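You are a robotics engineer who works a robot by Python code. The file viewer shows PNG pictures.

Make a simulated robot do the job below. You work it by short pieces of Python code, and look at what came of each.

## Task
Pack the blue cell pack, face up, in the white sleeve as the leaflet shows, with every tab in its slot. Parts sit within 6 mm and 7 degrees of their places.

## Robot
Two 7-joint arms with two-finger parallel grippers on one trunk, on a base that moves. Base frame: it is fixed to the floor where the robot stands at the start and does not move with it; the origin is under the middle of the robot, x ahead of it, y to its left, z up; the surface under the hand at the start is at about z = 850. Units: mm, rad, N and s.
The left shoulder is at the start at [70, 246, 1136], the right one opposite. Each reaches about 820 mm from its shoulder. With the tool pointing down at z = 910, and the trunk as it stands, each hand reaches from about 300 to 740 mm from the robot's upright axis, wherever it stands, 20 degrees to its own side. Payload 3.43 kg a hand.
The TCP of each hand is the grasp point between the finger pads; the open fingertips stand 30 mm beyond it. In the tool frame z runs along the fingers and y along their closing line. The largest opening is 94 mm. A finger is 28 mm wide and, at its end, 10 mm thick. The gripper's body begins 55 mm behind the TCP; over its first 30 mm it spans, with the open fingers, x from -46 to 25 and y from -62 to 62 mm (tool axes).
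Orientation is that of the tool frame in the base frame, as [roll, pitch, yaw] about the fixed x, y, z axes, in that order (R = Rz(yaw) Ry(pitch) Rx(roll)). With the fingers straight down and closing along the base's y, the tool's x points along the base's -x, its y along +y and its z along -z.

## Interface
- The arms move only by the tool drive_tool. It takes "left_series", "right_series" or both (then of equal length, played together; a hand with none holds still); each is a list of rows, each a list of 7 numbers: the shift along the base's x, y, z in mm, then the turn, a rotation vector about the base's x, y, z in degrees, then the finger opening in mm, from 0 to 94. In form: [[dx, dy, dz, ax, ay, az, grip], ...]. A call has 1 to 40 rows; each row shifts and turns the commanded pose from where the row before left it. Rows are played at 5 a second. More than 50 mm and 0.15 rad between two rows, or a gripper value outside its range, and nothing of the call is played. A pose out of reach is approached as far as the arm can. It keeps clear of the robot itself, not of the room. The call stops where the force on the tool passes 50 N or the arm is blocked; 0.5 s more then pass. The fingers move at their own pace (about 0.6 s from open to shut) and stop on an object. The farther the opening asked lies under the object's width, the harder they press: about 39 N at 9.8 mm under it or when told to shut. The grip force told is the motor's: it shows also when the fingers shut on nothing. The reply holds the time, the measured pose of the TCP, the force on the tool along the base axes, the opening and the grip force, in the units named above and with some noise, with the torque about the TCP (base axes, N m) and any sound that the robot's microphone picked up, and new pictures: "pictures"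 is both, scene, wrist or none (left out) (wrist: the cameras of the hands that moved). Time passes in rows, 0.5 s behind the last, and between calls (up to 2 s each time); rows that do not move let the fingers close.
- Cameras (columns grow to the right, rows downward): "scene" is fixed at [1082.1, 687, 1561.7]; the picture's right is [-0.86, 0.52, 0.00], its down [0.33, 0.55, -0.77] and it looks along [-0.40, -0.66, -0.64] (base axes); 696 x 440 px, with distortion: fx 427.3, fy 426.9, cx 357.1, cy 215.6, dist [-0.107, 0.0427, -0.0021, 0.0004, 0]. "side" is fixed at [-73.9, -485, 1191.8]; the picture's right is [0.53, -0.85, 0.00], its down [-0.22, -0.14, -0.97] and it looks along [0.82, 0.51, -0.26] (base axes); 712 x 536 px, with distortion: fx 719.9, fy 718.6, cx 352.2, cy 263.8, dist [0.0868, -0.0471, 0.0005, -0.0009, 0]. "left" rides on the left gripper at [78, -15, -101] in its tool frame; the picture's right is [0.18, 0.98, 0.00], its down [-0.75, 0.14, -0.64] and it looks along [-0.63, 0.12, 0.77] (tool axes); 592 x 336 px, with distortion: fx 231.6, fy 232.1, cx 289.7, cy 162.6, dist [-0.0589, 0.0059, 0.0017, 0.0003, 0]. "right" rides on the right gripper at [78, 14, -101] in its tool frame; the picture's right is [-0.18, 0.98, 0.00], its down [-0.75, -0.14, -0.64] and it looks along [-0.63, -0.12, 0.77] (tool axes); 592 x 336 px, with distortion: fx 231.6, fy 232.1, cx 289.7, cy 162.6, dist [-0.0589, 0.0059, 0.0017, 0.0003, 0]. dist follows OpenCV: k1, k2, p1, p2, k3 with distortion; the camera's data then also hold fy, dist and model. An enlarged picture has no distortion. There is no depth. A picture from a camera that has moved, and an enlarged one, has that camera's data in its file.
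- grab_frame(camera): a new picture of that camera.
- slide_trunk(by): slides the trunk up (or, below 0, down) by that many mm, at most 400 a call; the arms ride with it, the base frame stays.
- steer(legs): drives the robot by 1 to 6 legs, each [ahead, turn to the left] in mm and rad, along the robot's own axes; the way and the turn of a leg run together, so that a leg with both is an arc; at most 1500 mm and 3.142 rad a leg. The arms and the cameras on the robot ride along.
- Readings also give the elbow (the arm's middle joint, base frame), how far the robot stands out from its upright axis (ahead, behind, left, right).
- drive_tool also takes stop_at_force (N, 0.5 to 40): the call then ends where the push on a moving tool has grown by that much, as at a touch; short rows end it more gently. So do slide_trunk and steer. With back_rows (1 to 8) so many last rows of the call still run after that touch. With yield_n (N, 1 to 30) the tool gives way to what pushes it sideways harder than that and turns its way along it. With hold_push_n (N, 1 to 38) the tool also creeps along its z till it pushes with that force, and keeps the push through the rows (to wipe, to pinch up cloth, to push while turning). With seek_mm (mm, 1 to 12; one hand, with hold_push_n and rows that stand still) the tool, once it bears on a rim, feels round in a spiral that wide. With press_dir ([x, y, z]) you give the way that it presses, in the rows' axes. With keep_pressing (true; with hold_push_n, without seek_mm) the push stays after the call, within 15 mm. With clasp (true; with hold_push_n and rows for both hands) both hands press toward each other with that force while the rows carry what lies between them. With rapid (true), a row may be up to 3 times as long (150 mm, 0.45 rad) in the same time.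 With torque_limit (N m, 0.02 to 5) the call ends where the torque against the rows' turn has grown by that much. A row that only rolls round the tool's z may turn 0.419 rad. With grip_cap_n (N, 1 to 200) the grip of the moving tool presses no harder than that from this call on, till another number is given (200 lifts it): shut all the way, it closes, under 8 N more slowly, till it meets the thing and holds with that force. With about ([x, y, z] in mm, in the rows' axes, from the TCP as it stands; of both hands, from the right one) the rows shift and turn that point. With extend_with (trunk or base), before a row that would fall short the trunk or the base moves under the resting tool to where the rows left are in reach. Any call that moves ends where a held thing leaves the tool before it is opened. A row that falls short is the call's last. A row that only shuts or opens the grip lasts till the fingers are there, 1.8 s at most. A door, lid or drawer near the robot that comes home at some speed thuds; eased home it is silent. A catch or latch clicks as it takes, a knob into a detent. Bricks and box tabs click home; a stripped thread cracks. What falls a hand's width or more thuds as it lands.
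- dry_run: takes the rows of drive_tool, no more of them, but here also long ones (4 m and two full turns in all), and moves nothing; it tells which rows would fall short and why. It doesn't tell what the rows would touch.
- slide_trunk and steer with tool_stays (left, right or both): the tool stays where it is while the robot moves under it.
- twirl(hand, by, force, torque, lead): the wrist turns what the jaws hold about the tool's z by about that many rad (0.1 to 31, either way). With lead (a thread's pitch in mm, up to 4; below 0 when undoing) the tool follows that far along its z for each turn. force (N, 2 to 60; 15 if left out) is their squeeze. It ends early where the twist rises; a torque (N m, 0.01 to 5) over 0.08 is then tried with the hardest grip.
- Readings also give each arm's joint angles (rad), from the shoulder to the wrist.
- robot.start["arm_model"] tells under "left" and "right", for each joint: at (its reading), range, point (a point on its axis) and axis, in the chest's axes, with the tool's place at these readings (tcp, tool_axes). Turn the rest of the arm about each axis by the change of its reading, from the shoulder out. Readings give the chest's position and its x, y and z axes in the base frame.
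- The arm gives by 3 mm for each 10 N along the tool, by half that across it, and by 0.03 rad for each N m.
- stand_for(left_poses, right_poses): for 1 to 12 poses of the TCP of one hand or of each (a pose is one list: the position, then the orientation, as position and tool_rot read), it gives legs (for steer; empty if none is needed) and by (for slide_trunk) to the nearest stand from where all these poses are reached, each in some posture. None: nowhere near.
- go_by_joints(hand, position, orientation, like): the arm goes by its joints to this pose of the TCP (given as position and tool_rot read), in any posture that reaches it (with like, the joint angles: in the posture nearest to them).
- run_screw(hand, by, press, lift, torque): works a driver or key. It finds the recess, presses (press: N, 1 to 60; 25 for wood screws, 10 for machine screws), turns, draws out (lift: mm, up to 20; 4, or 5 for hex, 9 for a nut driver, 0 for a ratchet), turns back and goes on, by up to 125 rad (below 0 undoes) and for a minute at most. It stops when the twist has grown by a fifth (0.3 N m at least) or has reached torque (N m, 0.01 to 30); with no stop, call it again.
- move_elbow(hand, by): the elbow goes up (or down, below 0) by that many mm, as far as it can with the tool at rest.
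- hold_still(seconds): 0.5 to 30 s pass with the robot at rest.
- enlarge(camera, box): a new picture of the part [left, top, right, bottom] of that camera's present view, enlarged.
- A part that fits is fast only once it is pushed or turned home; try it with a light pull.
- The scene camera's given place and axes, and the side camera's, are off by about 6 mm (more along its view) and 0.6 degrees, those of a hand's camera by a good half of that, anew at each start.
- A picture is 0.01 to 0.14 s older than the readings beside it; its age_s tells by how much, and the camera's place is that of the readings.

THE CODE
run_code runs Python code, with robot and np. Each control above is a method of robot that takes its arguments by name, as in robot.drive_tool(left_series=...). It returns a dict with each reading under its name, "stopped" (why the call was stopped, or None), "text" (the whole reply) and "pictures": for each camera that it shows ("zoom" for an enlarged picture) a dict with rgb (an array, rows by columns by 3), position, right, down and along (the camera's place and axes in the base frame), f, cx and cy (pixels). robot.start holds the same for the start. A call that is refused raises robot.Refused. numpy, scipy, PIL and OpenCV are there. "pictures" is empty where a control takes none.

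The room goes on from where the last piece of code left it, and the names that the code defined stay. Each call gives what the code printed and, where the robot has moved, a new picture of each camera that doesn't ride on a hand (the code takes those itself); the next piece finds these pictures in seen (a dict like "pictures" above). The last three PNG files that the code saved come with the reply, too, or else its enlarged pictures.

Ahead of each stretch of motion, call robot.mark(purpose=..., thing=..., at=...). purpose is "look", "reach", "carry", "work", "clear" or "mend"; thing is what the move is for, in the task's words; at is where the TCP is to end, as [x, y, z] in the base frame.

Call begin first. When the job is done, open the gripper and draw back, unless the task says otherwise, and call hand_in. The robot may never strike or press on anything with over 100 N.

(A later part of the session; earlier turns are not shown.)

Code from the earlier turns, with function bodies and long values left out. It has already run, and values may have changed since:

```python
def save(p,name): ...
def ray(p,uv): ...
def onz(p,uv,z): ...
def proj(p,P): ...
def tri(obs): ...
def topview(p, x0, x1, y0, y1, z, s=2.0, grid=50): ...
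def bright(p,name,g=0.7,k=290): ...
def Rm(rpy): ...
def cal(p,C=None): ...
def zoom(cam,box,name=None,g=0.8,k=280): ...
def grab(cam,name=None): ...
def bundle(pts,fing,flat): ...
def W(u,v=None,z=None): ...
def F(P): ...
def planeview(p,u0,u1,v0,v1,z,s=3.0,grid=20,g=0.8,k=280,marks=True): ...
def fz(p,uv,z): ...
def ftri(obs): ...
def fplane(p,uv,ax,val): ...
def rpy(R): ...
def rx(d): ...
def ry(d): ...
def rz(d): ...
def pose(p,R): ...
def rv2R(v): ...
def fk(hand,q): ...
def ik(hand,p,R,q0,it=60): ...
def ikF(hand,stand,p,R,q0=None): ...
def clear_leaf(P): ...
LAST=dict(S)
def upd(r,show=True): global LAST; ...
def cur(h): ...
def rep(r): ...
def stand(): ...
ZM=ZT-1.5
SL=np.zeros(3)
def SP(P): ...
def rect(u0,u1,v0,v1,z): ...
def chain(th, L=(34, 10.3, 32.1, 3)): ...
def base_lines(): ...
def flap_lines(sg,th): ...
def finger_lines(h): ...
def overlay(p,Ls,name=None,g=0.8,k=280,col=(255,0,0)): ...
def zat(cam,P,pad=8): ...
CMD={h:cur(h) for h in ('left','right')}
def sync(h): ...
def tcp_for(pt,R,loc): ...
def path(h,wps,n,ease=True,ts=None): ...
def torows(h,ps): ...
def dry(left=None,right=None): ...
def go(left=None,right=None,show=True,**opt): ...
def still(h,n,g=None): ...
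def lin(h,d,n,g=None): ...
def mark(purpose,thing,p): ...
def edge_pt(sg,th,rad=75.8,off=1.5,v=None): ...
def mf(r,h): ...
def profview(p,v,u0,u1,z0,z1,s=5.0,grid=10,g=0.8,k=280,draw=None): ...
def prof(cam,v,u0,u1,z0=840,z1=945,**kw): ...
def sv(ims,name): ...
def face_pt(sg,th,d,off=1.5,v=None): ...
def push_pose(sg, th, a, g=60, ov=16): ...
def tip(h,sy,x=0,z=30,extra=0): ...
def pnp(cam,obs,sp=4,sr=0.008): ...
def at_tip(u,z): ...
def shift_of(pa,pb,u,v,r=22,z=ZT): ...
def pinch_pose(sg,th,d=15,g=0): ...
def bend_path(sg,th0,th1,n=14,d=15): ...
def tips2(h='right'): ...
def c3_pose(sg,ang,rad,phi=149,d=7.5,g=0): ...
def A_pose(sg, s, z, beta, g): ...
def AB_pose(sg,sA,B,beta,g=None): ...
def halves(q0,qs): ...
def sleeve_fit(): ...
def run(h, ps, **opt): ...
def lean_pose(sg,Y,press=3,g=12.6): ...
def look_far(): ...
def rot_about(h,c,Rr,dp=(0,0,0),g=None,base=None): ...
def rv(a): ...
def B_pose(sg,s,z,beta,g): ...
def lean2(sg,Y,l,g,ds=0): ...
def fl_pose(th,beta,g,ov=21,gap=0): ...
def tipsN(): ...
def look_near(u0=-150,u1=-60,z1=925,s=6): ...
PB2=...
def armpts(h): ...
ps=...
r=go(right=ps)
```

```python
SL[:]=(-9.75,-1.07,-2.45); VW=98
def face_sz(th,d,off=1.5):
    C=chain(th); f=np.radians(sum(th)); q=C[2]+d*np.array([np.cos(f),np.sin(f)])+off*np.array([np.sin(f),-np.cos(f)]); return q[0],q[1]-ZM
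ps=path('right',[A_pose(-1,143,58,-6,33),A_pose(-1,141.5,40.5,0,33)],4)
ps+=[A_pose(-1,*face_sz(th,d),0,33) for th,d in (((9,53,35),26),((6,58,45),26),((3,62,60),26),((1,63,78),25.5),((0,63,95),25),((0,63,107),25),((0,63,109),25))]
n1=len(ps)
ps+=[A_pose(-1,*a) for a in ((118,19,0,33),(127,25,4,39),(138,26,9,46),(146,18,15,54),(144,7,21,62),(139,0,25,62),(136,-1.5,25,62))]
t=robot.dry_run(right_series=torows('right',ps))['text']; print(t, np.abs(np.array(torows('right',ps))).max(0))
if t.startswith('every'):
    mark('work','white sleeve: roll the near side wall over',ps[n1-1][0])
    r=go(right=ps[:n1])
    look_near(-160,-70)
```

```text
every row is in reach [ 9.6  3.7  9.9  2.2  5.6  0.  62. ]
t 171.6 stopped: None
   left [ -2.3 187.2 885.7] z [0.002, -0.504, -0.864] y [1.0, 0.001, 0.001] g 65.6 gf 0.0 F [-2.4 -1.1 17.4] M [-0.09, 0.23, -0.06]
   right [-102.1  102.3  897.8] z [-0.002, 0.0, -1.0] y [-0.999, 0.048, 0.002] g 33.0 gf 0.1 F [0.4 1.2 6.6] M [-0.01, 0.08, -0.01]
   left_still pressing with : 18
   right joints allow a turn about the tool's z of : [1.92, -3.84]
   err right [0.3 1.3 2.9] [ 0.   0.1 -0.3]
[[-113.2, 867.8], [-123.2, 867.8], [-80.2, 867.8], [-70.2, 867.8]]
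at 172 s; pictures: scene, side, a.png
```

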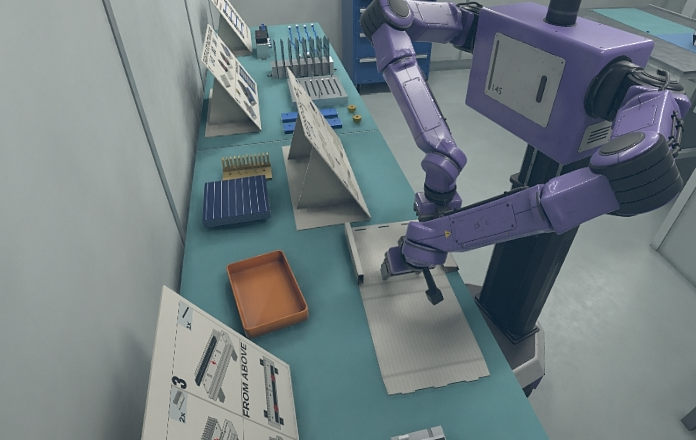

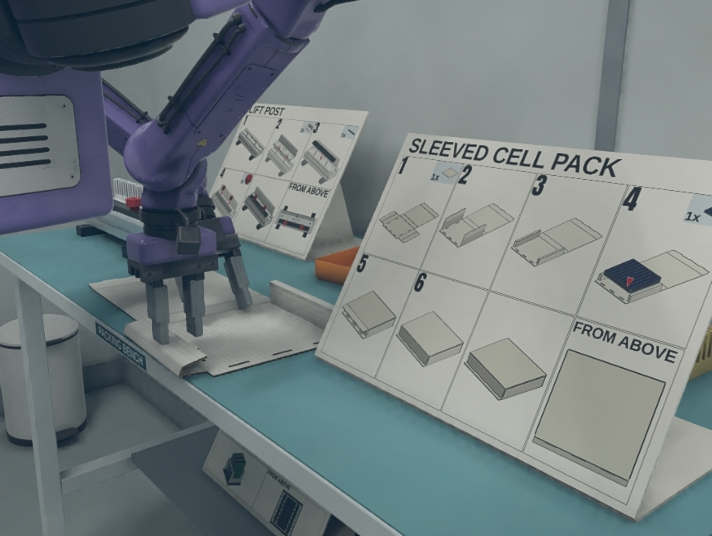

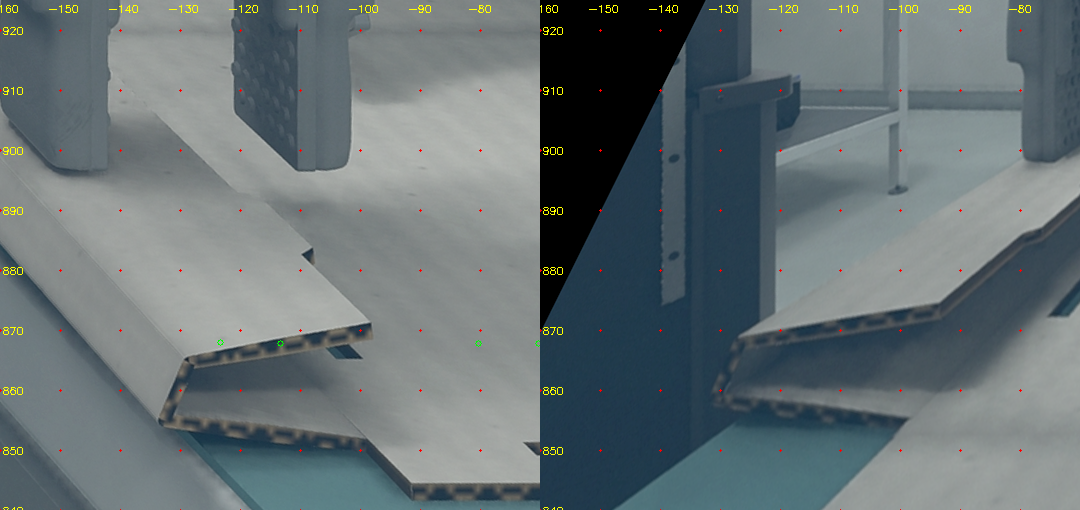

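```python
ps=[A_pose(-1,*a) for a in ((113,14,-6,28),(113,14,-12,22),(113.5,14,-15,17),(115,13.5,-15,13),(117,13,-15,9.5),(119,12.5,-15,9.5),(120.5,12,-15,9.5))]
r=run('right',ps+[ps[-1]]*2); 
look_near(-160,-70)
```

```text
t 173.5 stopped: None
   left [ -2.2 187.2 885.7] z [0.003, -0.504, -0.864] y [1.0, 0.003, 0.001] g 65.6 gf 0.1 F [-3.6 -0.2 18.9] M [-0.05, 0.21, -0.04]
   right [-108.9  102.   893.5] z [-0.252, 0.012, -0.968] y [-0.967, 0.049, 0.252] g 10.9 gf 5.1 F [7.5 0.5 7.5] M [0.02, -0.11, -0.01]
   left_mean force : [-3.85, 0.73, 19.5]
   left_still pressing with : 18
   right_mean force : [7.25, -2.28, 7.48]
   right joints allow a turn about the tool's z of : [2.793, -3.665]
[[-116.3, 865.8], [-125.9, 868.4], [-105.7, 863.1], [-96.0, 860.6]]
at 174 s; pictures: scene, side, a.png
```

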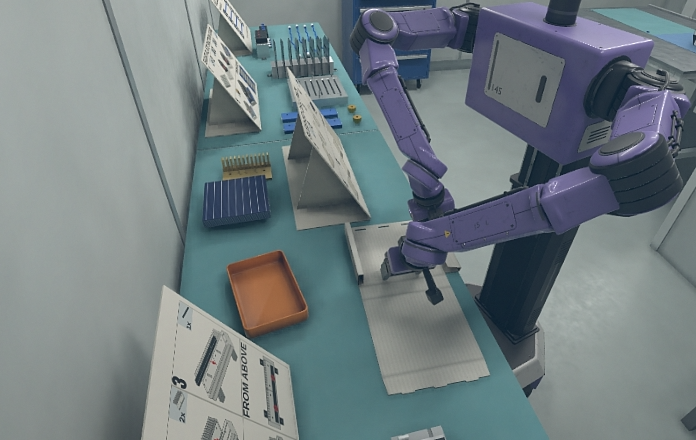

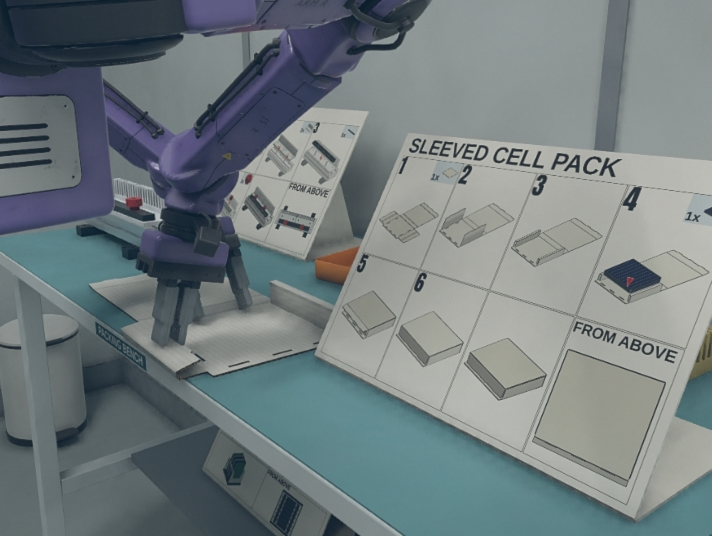

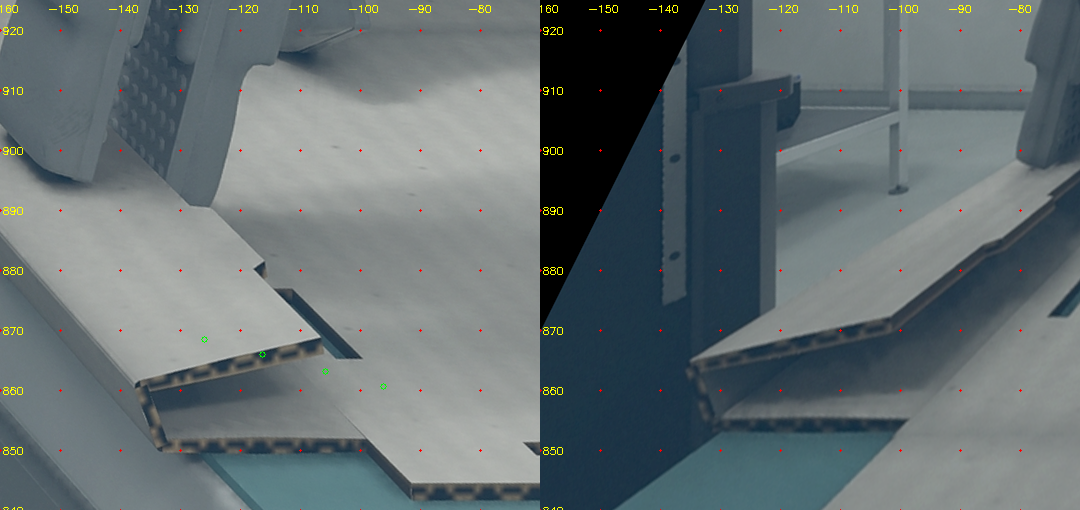

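```python
print(cur('right'), cur('left'))
print(CMD)
```

```text
(array([-108.9,  102. ,  893.5]), array([[-0.1, -1. , -0.3],
       [-1. ,  0. ,  0. ],
       [ 0. ,  0.3, -1. ]]), 10.9) (array([ -2.2, 187.2, 885.7]), array([[-0. ,  1. ,  0. ],
       [ 0.9,  0. , -0.5],
       [-0.5,  0. , -0.9]]), 65.6)
{'left': (array([  0.1, 187.6, 885.7]), array([[-0. ,  1. ,  0. ],
       [ 0.9,  0. , -0.5],
       [-0.5,  0. , -0.9]]), np.float64(66.0)), 'right': (array([-113.6,  101.5,  890.5]), array([[-0. , -1. , -0.3],
       [-1. ,  0. ,  0. ],
       [ 0. ,  0.3, -1. ]]), 9.5)}
at 174 s; pictures: none, as the robot has not moved
```

```python
a=robot.grab_frame(camera='scene')['pictures']['scene']['rgb']
b=robot.grab_frame(camera='side')['pictures']['side']['rgb']
from PIL import Image
Image.fromarray(a).resize((1392,880)).save('s1.png')
Image.fromarray(b).resize((1424,1072)).save('s2.png')
```

```text
at 174 s; pictures: s1.png, s2.png
```

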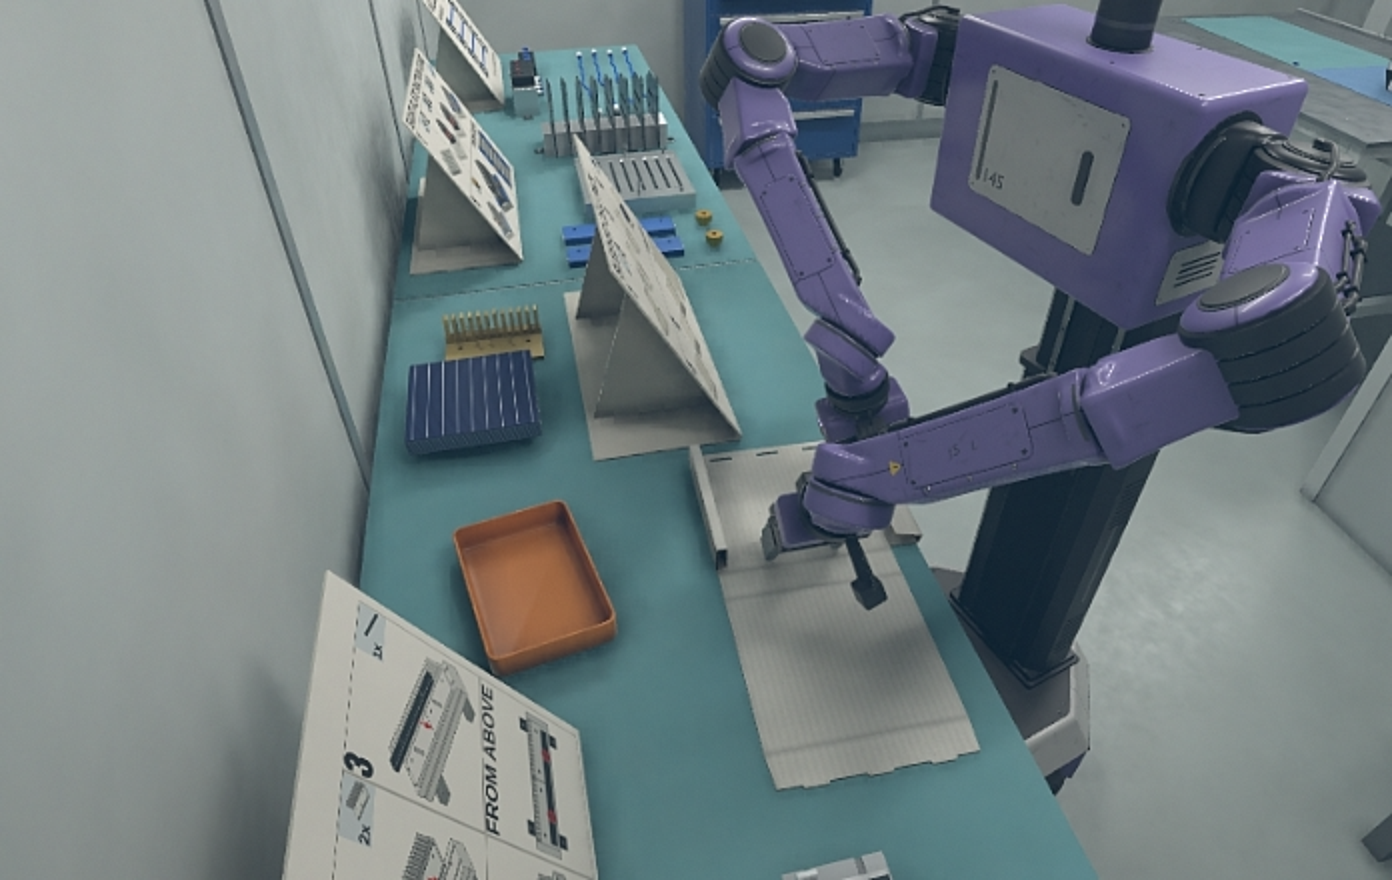

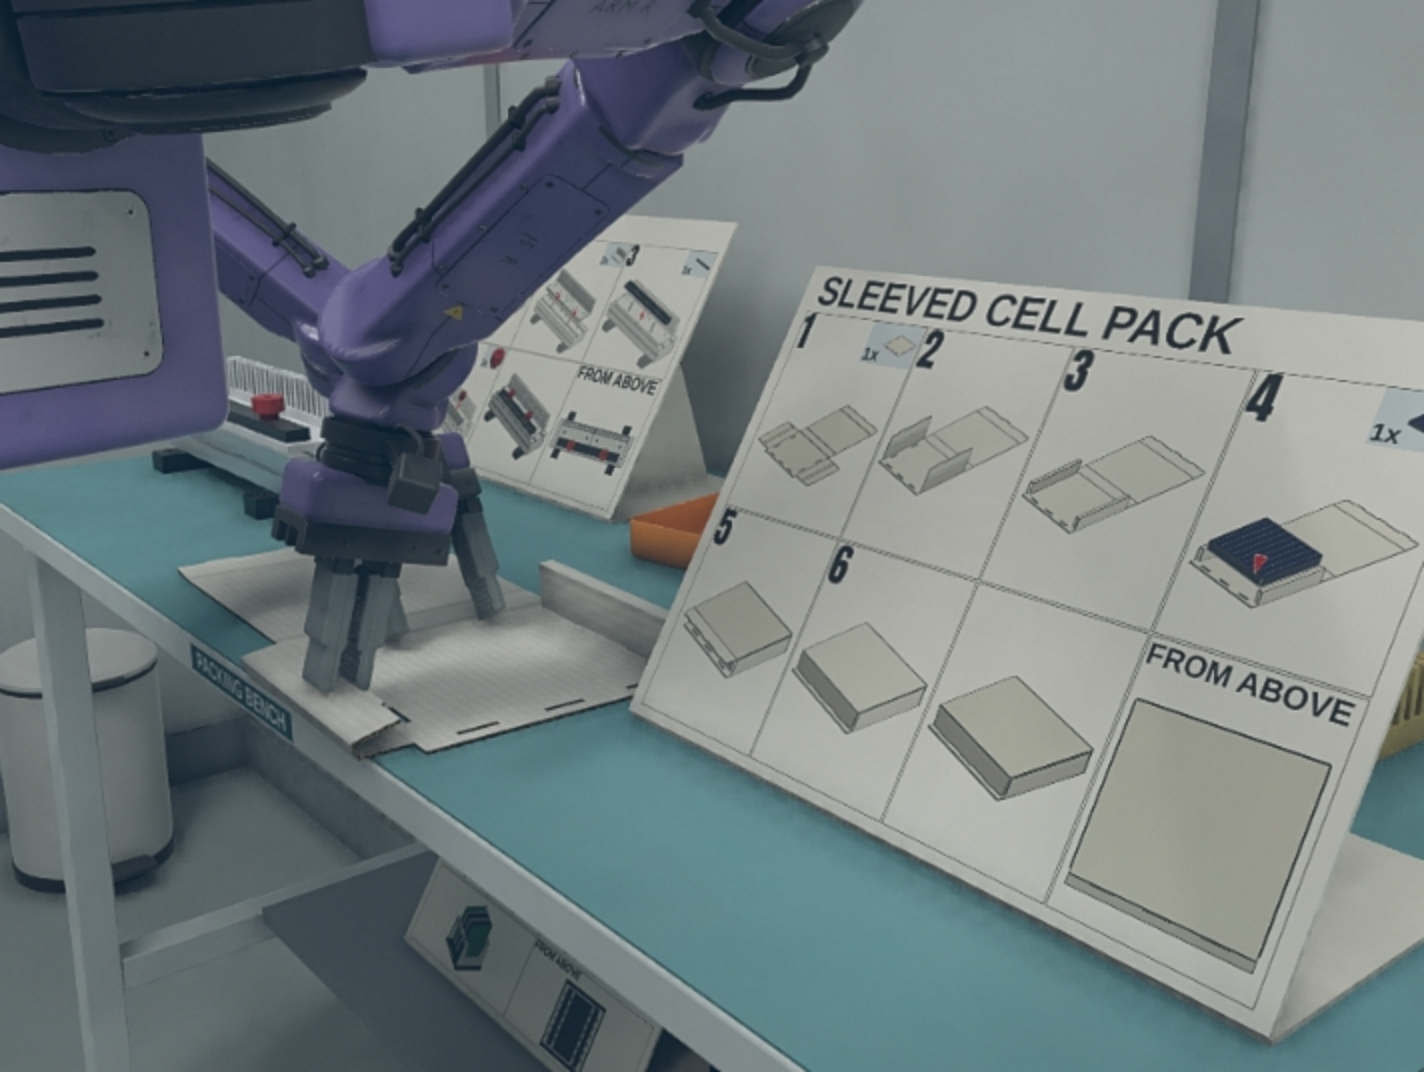

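```python
look_near()
```

```text
[[-116.3, 865.8], [-125.9, 868.4], [-105.7, 863.1], [-96.0, 860.6]]
at 174 s; pictures: a.png
```

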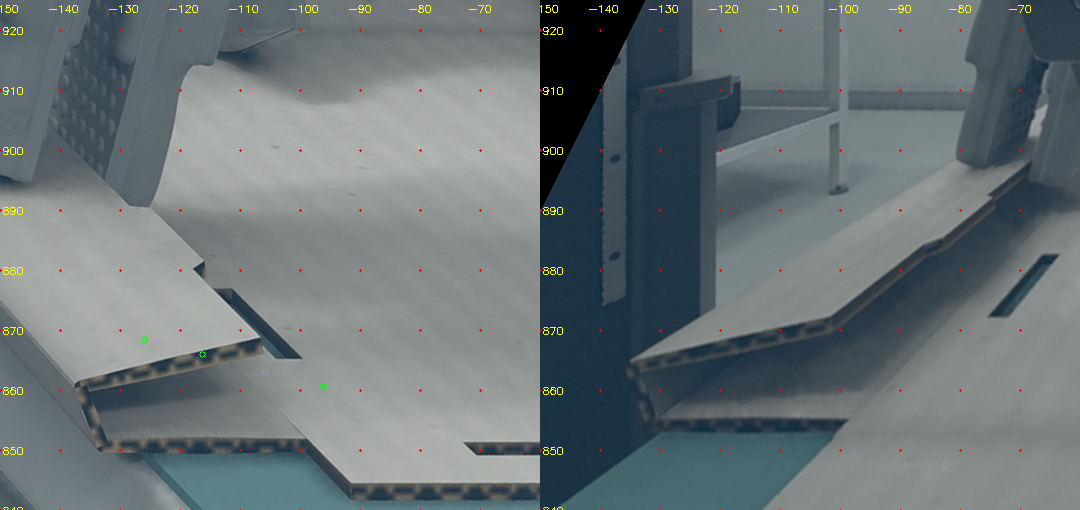

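```python
K=[(118,19,0,33),(127,25,4,39),(138,26,9,46),(146,18,15,54),(144.5,7,21,62)]
wps=[A_pose(-1,*k) for k in K]
w0=A_pose(-1,116.5,16,-9,19)
ps=path('right',[w0]+wps,14,ts=[0,1,2.1,3,4,5,6])
mark('reach','near side wall of the white sleeve',wps[-1][0])
r=run('right',ps)
look_near(-165,-65)
```

```text
t 176.8 stopped: None
   left [ -2.2 187.2 885.7] z [0.002, -0.504, -0.864] y [1.0, 0.001, 0.001] g 65.6 gf 0.0 F [-1.9 -1.  18.5] M [-0.12, 0.22, -0.1]
   right [-132.2  103.1  896.4] z [0.356, -0.013, -0.934] y [-0.933, 0.041, -0.357] g 60.7 gf 0.0 F [ 0.4 -0.5 -0.4] M [-0.03, -0.01, -0.01]
   left_still pressing with : 18
   right joints allow a turn about the tool's z of : [1.571, -4.189]
[[-144.5, 857.6], [-153.8, 854.0], [-87.8, 879.2], [-78.4, 882.8]]
at 177 s; pictures: scene, side, a.png
```

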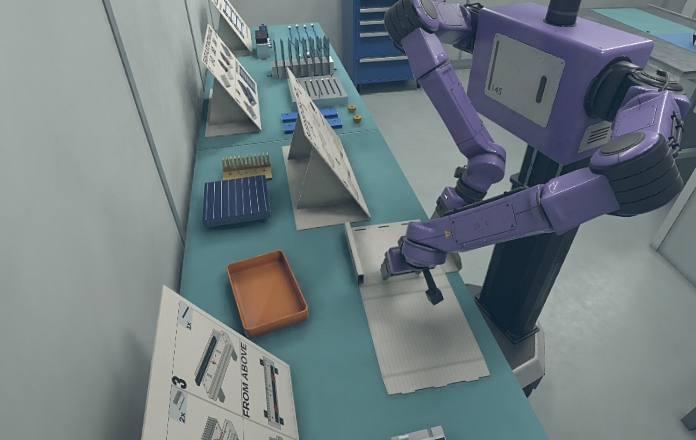

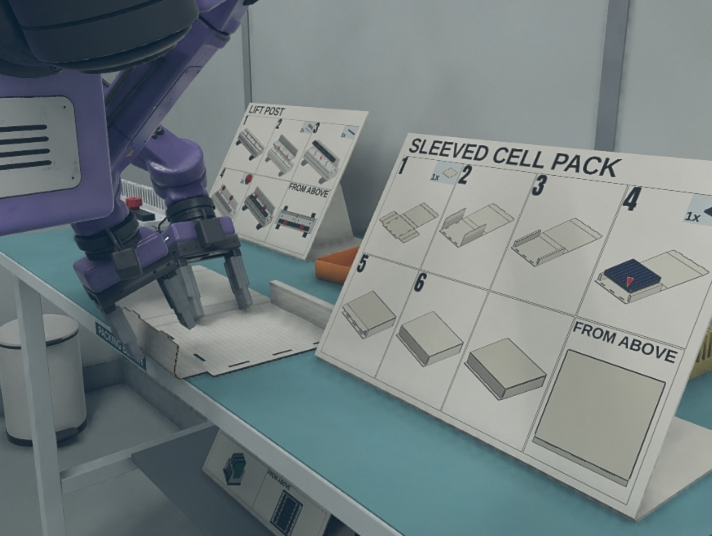

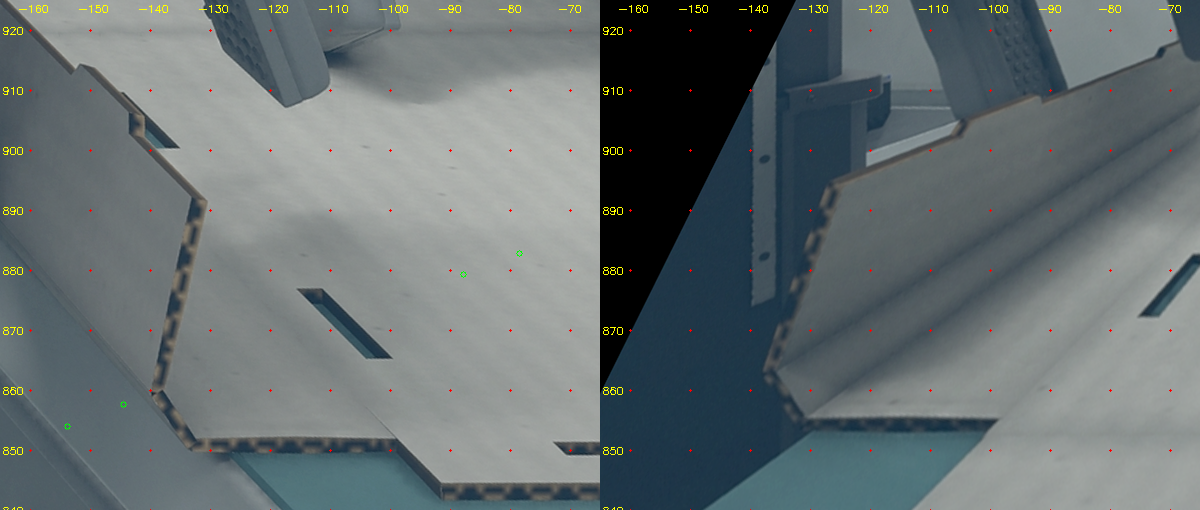

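```python
K=[(139.5,0,25,62),(135.5,-1,25,62),(133,1.5,24,62),(129.9,5.4,22,62),(127.8,10.5,20,62),(124.6,15.6,18,62),(120.7,20,16,62),(116,23.5,14,62),(110.7,26,14,58),(104.5,27,14,55),(98.0,27,14,52)]
wps=[A_pose(-1,*k) for k in K]
ps=path('right',wps,18,ts=np.arange(len(K)+1))
dry(right=ps)
mark('work','near side wall of the white sleeve',wps[-1][0])
r=run('right',ps)
look_near(-130,-40)
```

```text
every row is in reach
t 181.0 stopped: None
   left [ -2.1 187.2 885.7] z [0.005, -0.503, -0.864] y [1.0, 0.004, 0.003] g 65.6 gf 0.1 F [ 1.9 -0.7 18.2] M [-0.1, 0.26, -0.02]
   right [-90.1 101.2 919.5] z [0.224, -0.009, -0.974] y [-0.974, 0.038, -0.225] g 52.4 gf 2.5 F [-7.9 -1.5 14.1] M [-0.25, 0.58, -0.09]
   left_still pressing with : 18
   right joints allow a turn about the tool's z of : [2.094, -4.014]
[[-103.5, 884.4], [-113.2, 882.1], [-52.4, 896.2], [-42.7, 898.4]]
at 181 s; pictures: scene, side, a.png
```

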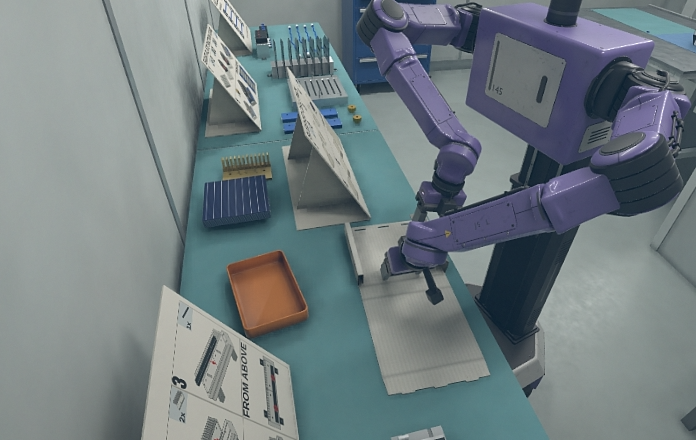

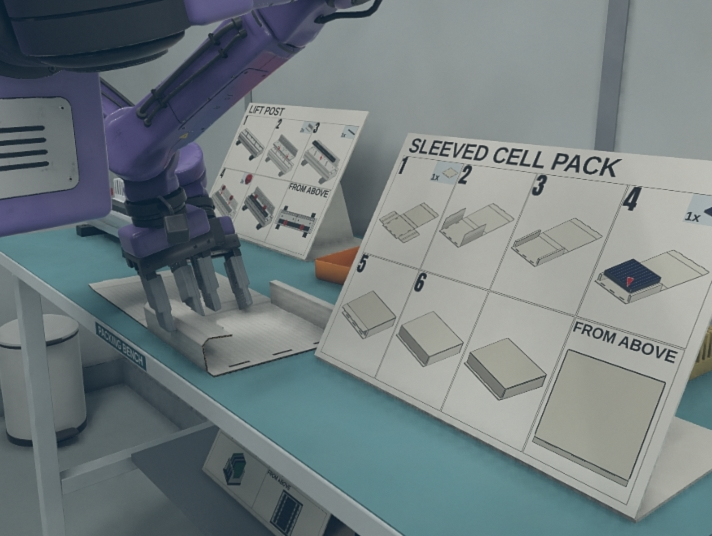

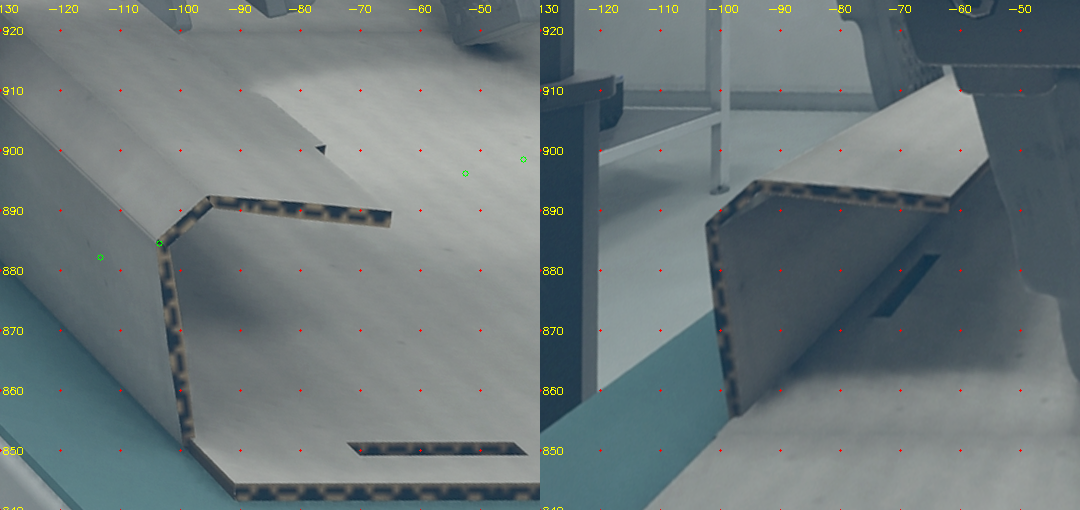

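```python
def ABp(sg,A,B,g=None):
    d=np.array([A[0]-B[0],B[1]-A[1]]); gg=np.linalg.norm(d); q=A_pose(sg,A[0],A[1],np.degrees(np.arctan2(d[1],d[0])),gg)
    return q if g is None else (q[0],q[1],g)
KK=[((102,32),(60,42.5)),((103.8,34),(72,41.5)),((104,34.3),(71.5,36.5)),((106.8,33.5),(69,33.8)),((106.3,27),(69,30.5)),((100.3,23.5),(70.3,28))]
qs=[ABp(-1,*k) for k in KK]
ps=halves(CMD['right'],qs)
print([round(q[2],1) for q in qs])
mark('work','near side wall of the white sleeve',qs[-1][0])
r=run('right',ps)
look_near(-130,-40)
```

```text
[np.float64(43.3), np.float64(32.7), np.float64(32.6), np.float64(37.8), np.float64(37.5), np.float64(30.3)]
t 184.2 stopped: None
   left [ -1.  187.9 886.4] z [0.006, -0.505, -0.863] y [1.0, 0.005, 0.004] g 65.6 gf 0.1 F [-1.3 -1.6 17.5] M [-0.12, 0.26, -0.04]
   right [-98.3 102.5 908.6] z [0.142, -0.004, -0.99] y [-0.989, 0.04, -0.142] g 31.0 gf 2.2 F [-4.6  0.9  3.2] M [0.02, 0.11, 0.0]
   left_still pressing with : 18
   right joints allow a turn about the tool's z of : [2.094, -4.014]
[[-103.9, 876.7], [-113.8, 875.3], [-73.3, 881.1], [-63.4, 882.5]]
at 184 s; pictures: scene, side, a.png
```

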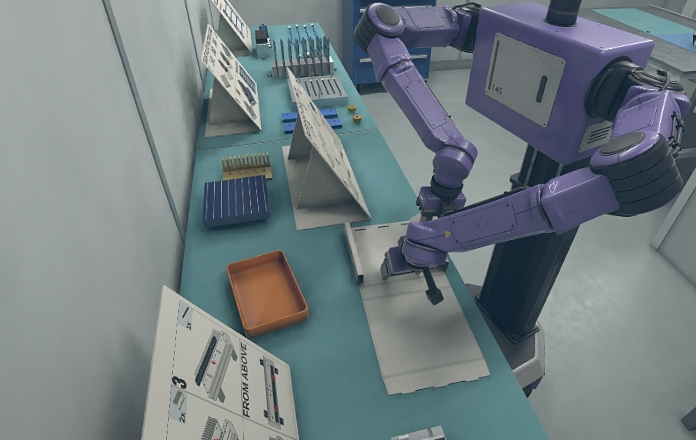

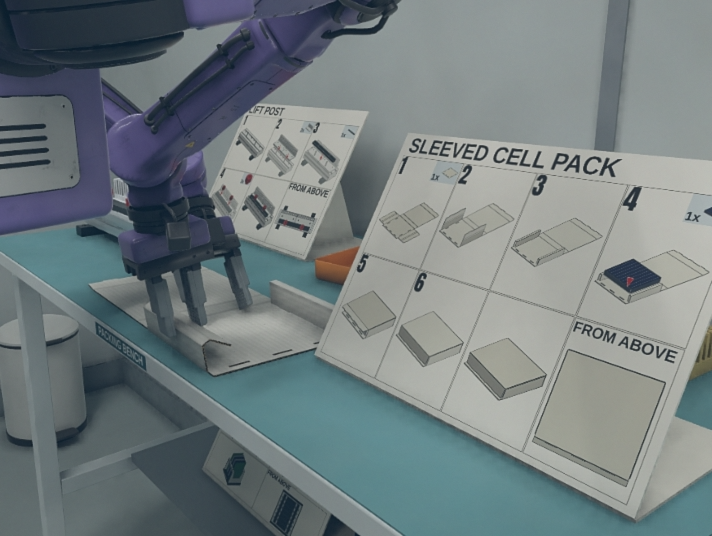

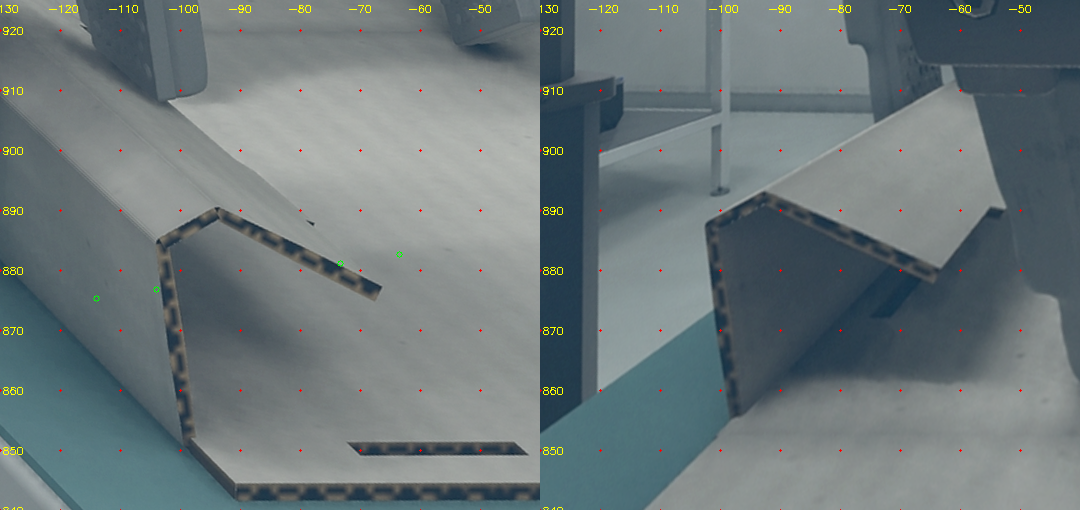

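```python
KB=[((73.9,23),8),((76.9,18.3),8),((79.9,16),6),((83.1,15),4),((86.6,14.5),0)]
off=np.array([-3.0,-2.0])
qs=[AB_pose(-1,100.8+off[0],np.array(B)+off,b) for B,b in KB]
print([round(float(q[2]),1) for q in qs])
ps=halves(CMD['right'],qs)
mark('work','near side wall of the white sleeve',qs[-1][0])
r=run('right',ps)
look_near(-130,-40)
```

```text
[27.2, 24.1, 21.0, 17.7, 14.2]
t 186.6 stopped: None
   left [ -0.9 187.8 886.4] z [0.005, -0.505, -0.863] y [1.0, 0.005, 0.002] g 65.6 gf 0.0 F [-1.1 -1.3 18.3] M [-0.07, 0.23, -0.05]
   right [-96.3 102.  896.1] z [0.018, -0.002, -1.0] y [-0.999, 0.042, -0.018] g 19.0 gf 17.8 F [-0.5 -0.4  5.1] M [-0.05, -0.46, 0.02]
   left_still pressing with : 18
   right joints allow a turn about the tool's z of : [2.618, -3.84]
[[-99.9, 865.9], [-109.9, 865.8], [-80.9, 866.3], [-70.9, 866.4]]
at 187 s; pictures: scene, side, a.png
```

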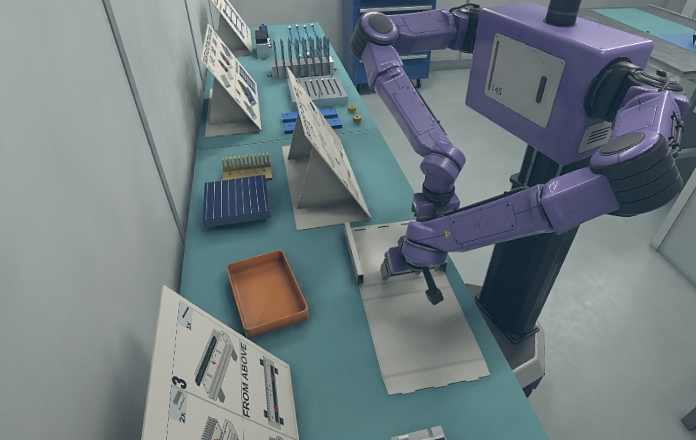

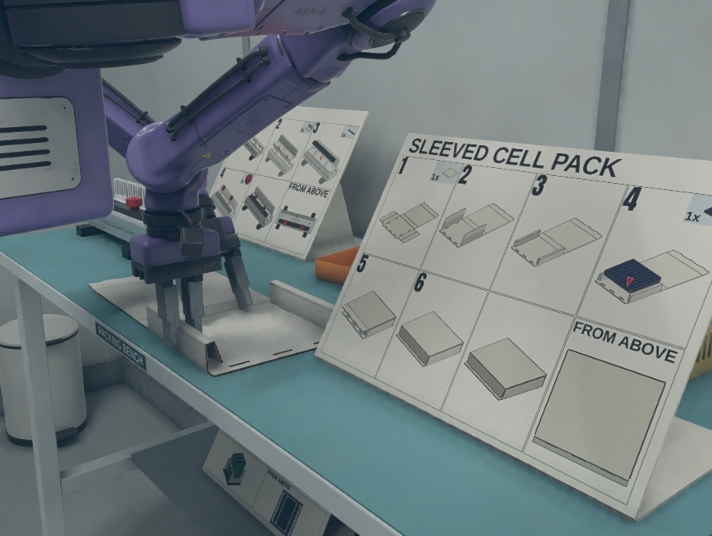

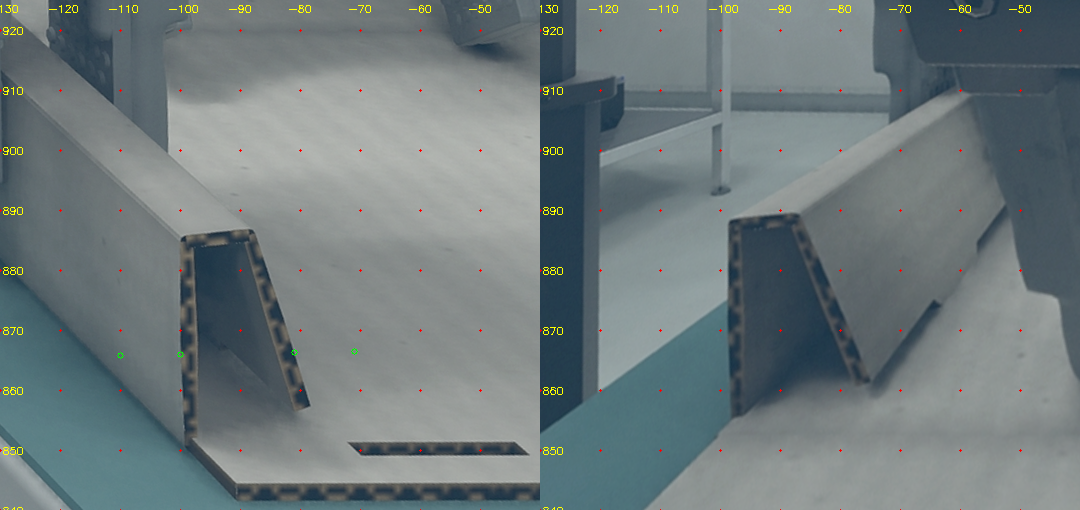

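```python
q0=CMD['right']
qa=A_pose(-1,98.6,15.5,0,14.2); qb=A_pose(-1,99.6,17.5,0,14.2)
ps=[((q0[0]+qa[0])/2,qa[1],14.2),qa,((qa[0]+qb[0])/2,qa[1],14.2),qb]
mark('work','near side wall of the white sleeve',qb[0])
r=run('right',ps)
look_near(-130,-40)
```

```text
t 187.7 stopped: None
   left [ -0.9 188.  886.4] z [0.005, -0.506, -0.862] y [1.0, 0.005, 0.002] g 65.6 gf 0.0 F [-2.9 -1.4 19.7] M [-0.14, 0.25, 0.04]
   right [-97.1 101.  897.8] z [0.007, -0.002, -1.0] y [-0.999, 0.043, -0.008] g 16.6 gf 9.0 F [ 1.6  2.5 -0.5] M [0.02, -0.22, -0.01]
   left_still pressing with : 18
   right joints allow a turn about the tool's z of : [2.618, -3.84]
[[-99.7, 867.7], [-109.7, 867.7], [-83.1, 867.9], [-73.1, 867.9]]
at 188 s; pictures: scene, side, a.png
```

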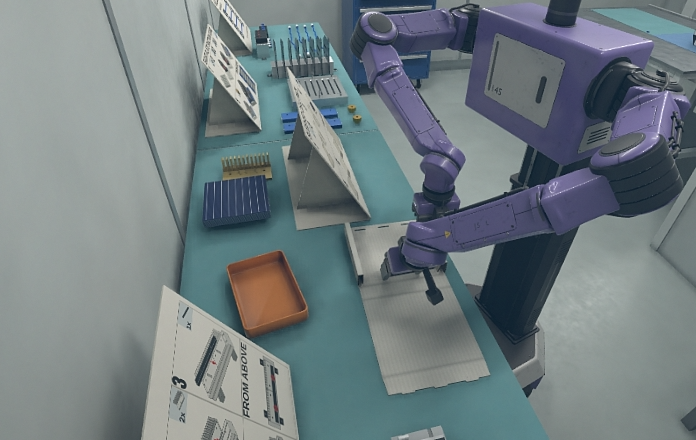

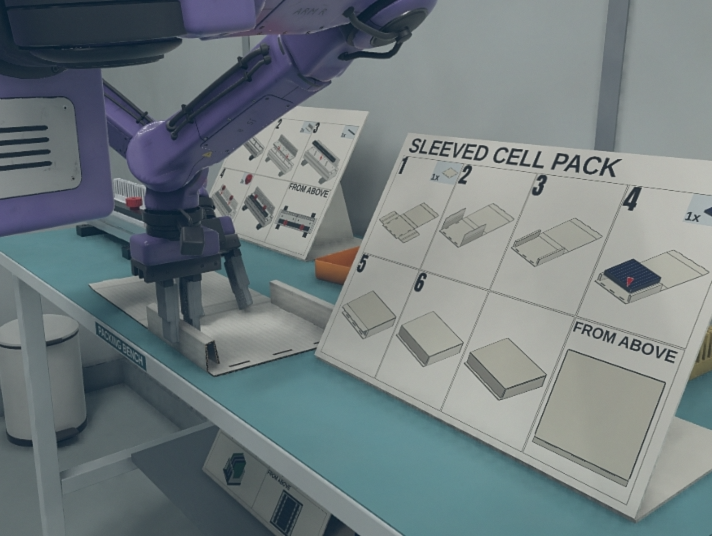

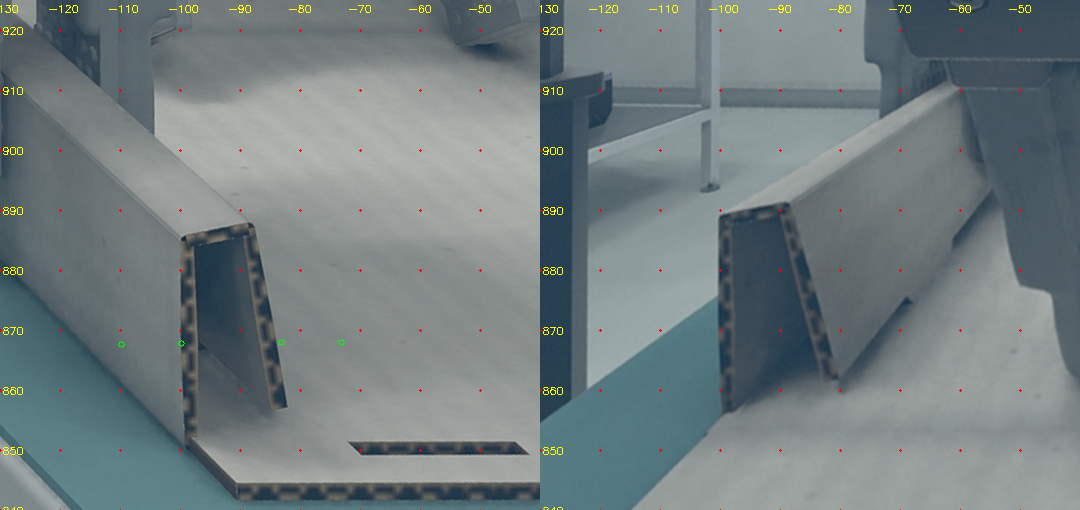

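```python
def C_pose(sg,sc,z,beta,g): 
    q=A_pose(sg,sc,z,beta,0); return (q[0],q[1],g)
qa=C_pose(-1,93.5,18,0,10.8); qb=C_pose(-1,94.3,18,0,10.8)
mark('work','near side wall of the white sleeve',qb[0])
r=run('right',[qa,qb,qb])
look_near(-130,-40)
z=zat('right',SP([[-100,35,850],[-70,35,850],[-100,80,870],[-70,80,850]]),3)
Image.fromarray(z['rgb']).save('b.png')
```

```text
t 188.5 stopped: None
   left [ -0.9 188.  886.4] z [0.005, -0.506, -0.862] y [1.0, 0.005, 0.002] g 65.6 gf 0.1 F [-2.9 -1.8 19.2] M [-0.1, 0.24, 0.03]
   right [-99.4 102.4 896.9] z [0.007, 0.002, -1.0] y [-0.999, 0.041, -0.007] g 13.5 gf 7.7 F [2.1 3.4 0.1] M [0.03, -0.16, 0.0]
   left_still pressing with : 18
   right joints allow a turn about the tool's z of : [2.618, -3.84]
[[-100.5, 866.9], [-110.5, 866.8], [-87.1, 866.9], [-77.1, 867.0]]
at 189 s; pictures: scene, side, a.png, b.png
```

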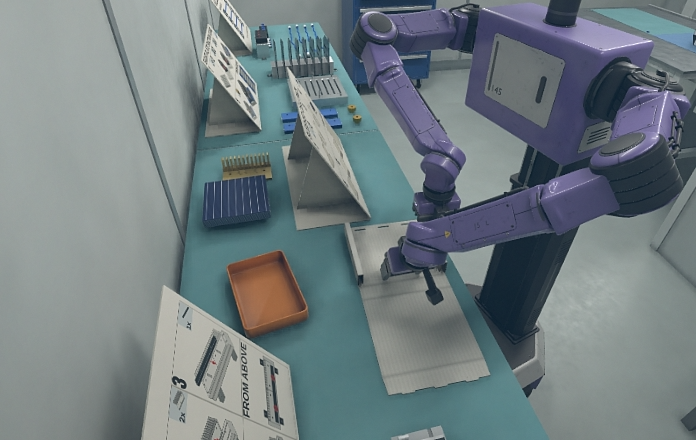

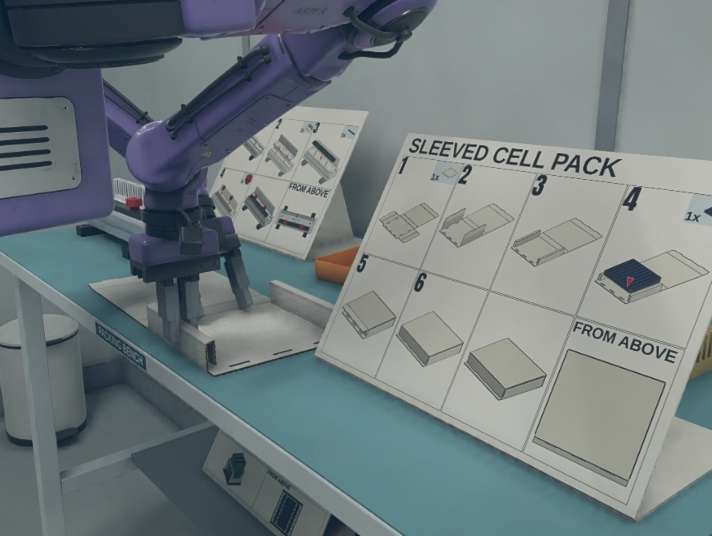

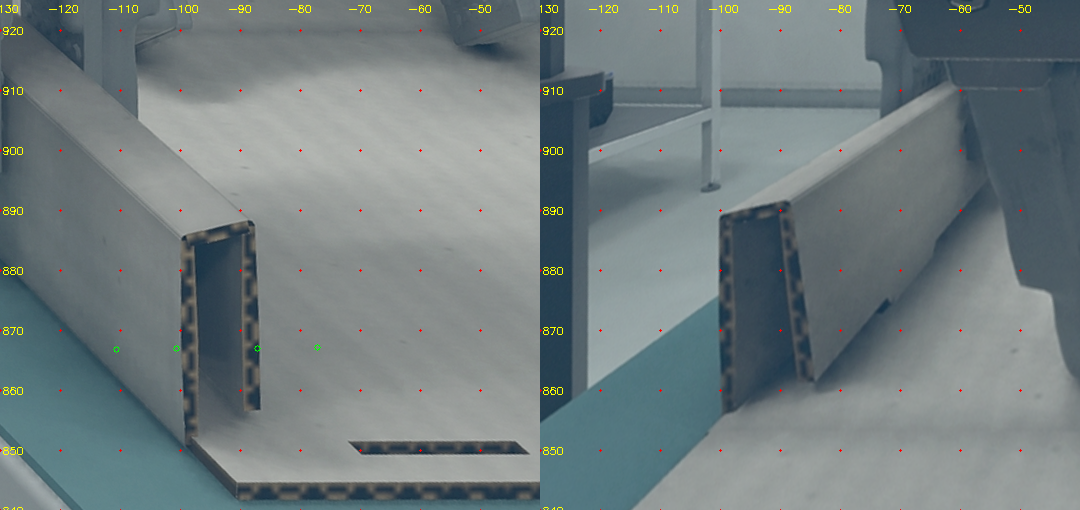

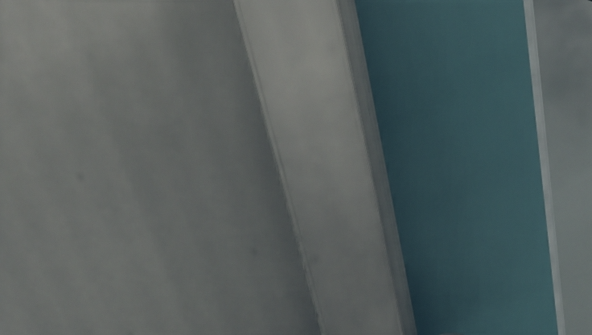

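```python
z=zat('left',SP([[-100,120,850],[-75,120,850],[-100,195,865],[-75,195,850]]),6)
im=np.clip((z['rgb']/255.)**0.7*330,0,255).astype(np.uint8)
Image.fromarray(im).resize((1184,672)).save('b.png')
z=zat('scene',SP([[-100,10,850],[-75,10,850],[-100,195,895],[-75,195,850]]),6)
im=np.clip((z['rgb']/255.)**0.7*300,0,255).astype(np.uint8)
Image.fromarray(im).save('c.png')
```

```text
at 189 s; pictures: b.png, c.png
```

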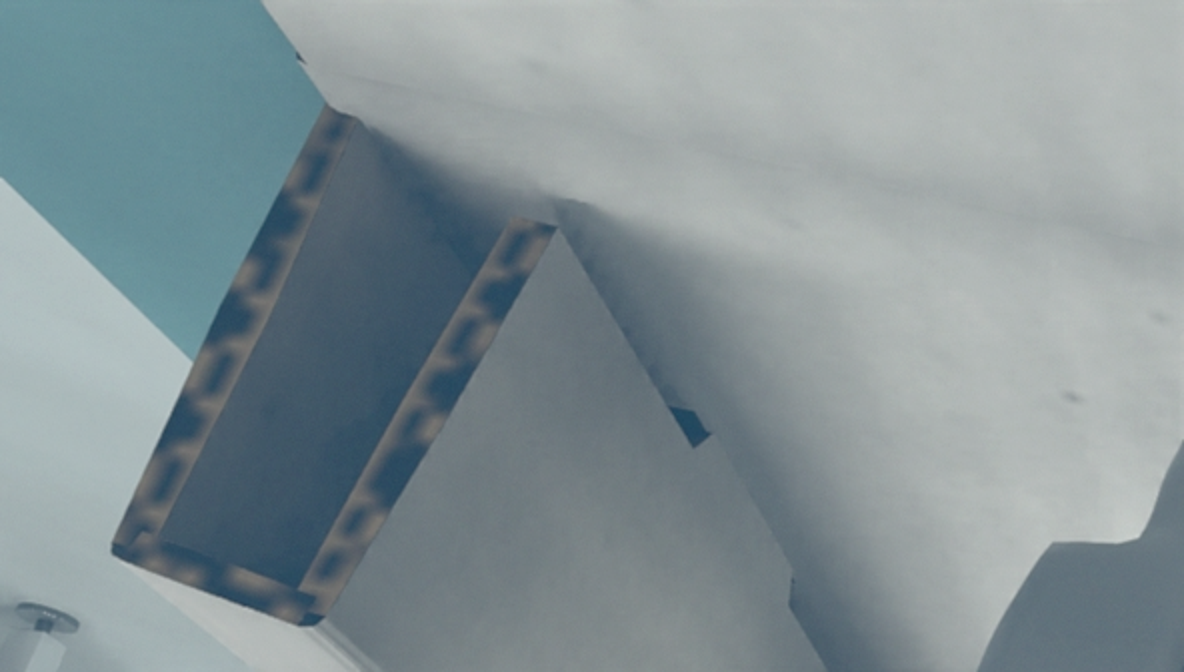

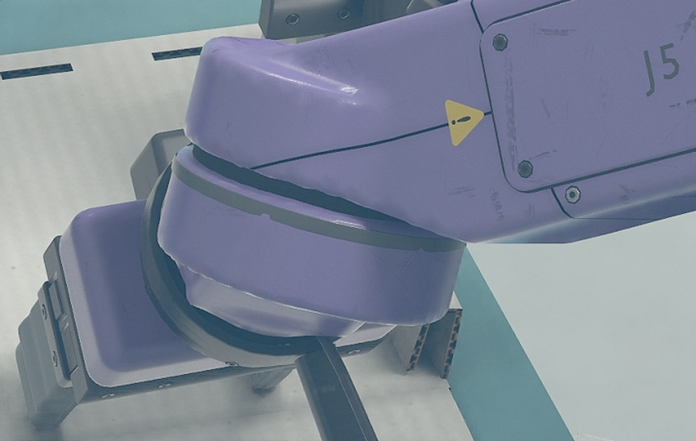

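```python
qs=[C_pose(-1,94.6,18,0,7.7)]*2+[C_pose(-1,94.6,18-d,0,7.7) for d in (2,4,6,8,10,12,14,15)]
mark('work','near side wall of the white sleeve: tabs into slots',qs[-1][0])
r=run('right',qs)
look_near(-130,-40)
z=zat('left',SP([[-100,120,850],[-75,120,850],[-100,195,865],[-75,195,850]]),6)
im=np.clip((z['rgb']/255.)**0.7*330,0,255).astype(np.uint8)
Image.fromarray(im).save('b.png')
```

```text
heard click, click
t 191.1 stopped: None
   left [ -0.9 187.7 886.4] z [0.004, -0.499, -0.866] y [1.0, 0.003, 0.003] g 65.7 gf 0.0 F [-1.   1.9 18.2] M [0.03, 0.25, -0.04]
   right [-99.7 102.5 892.1] z [0.007, -0.002, -1.0] y [-0.999, 0.041, -0.007] g 12.4 gf 19.1 F [ 2.3 -4.3 19.7] M [-0.06, -0.15, 0.0]
   left_still pressing with : 18
   right joints allow a turn about the tool's z of : [2.618, -3.84]
   heard : click, click
[[-100.3, 862.1], [-110.3, 862.0], [-87.9, 862.1], [-77.9, 862.2]]
at 191 s; pictures: scene, side, a.png, b.png
```

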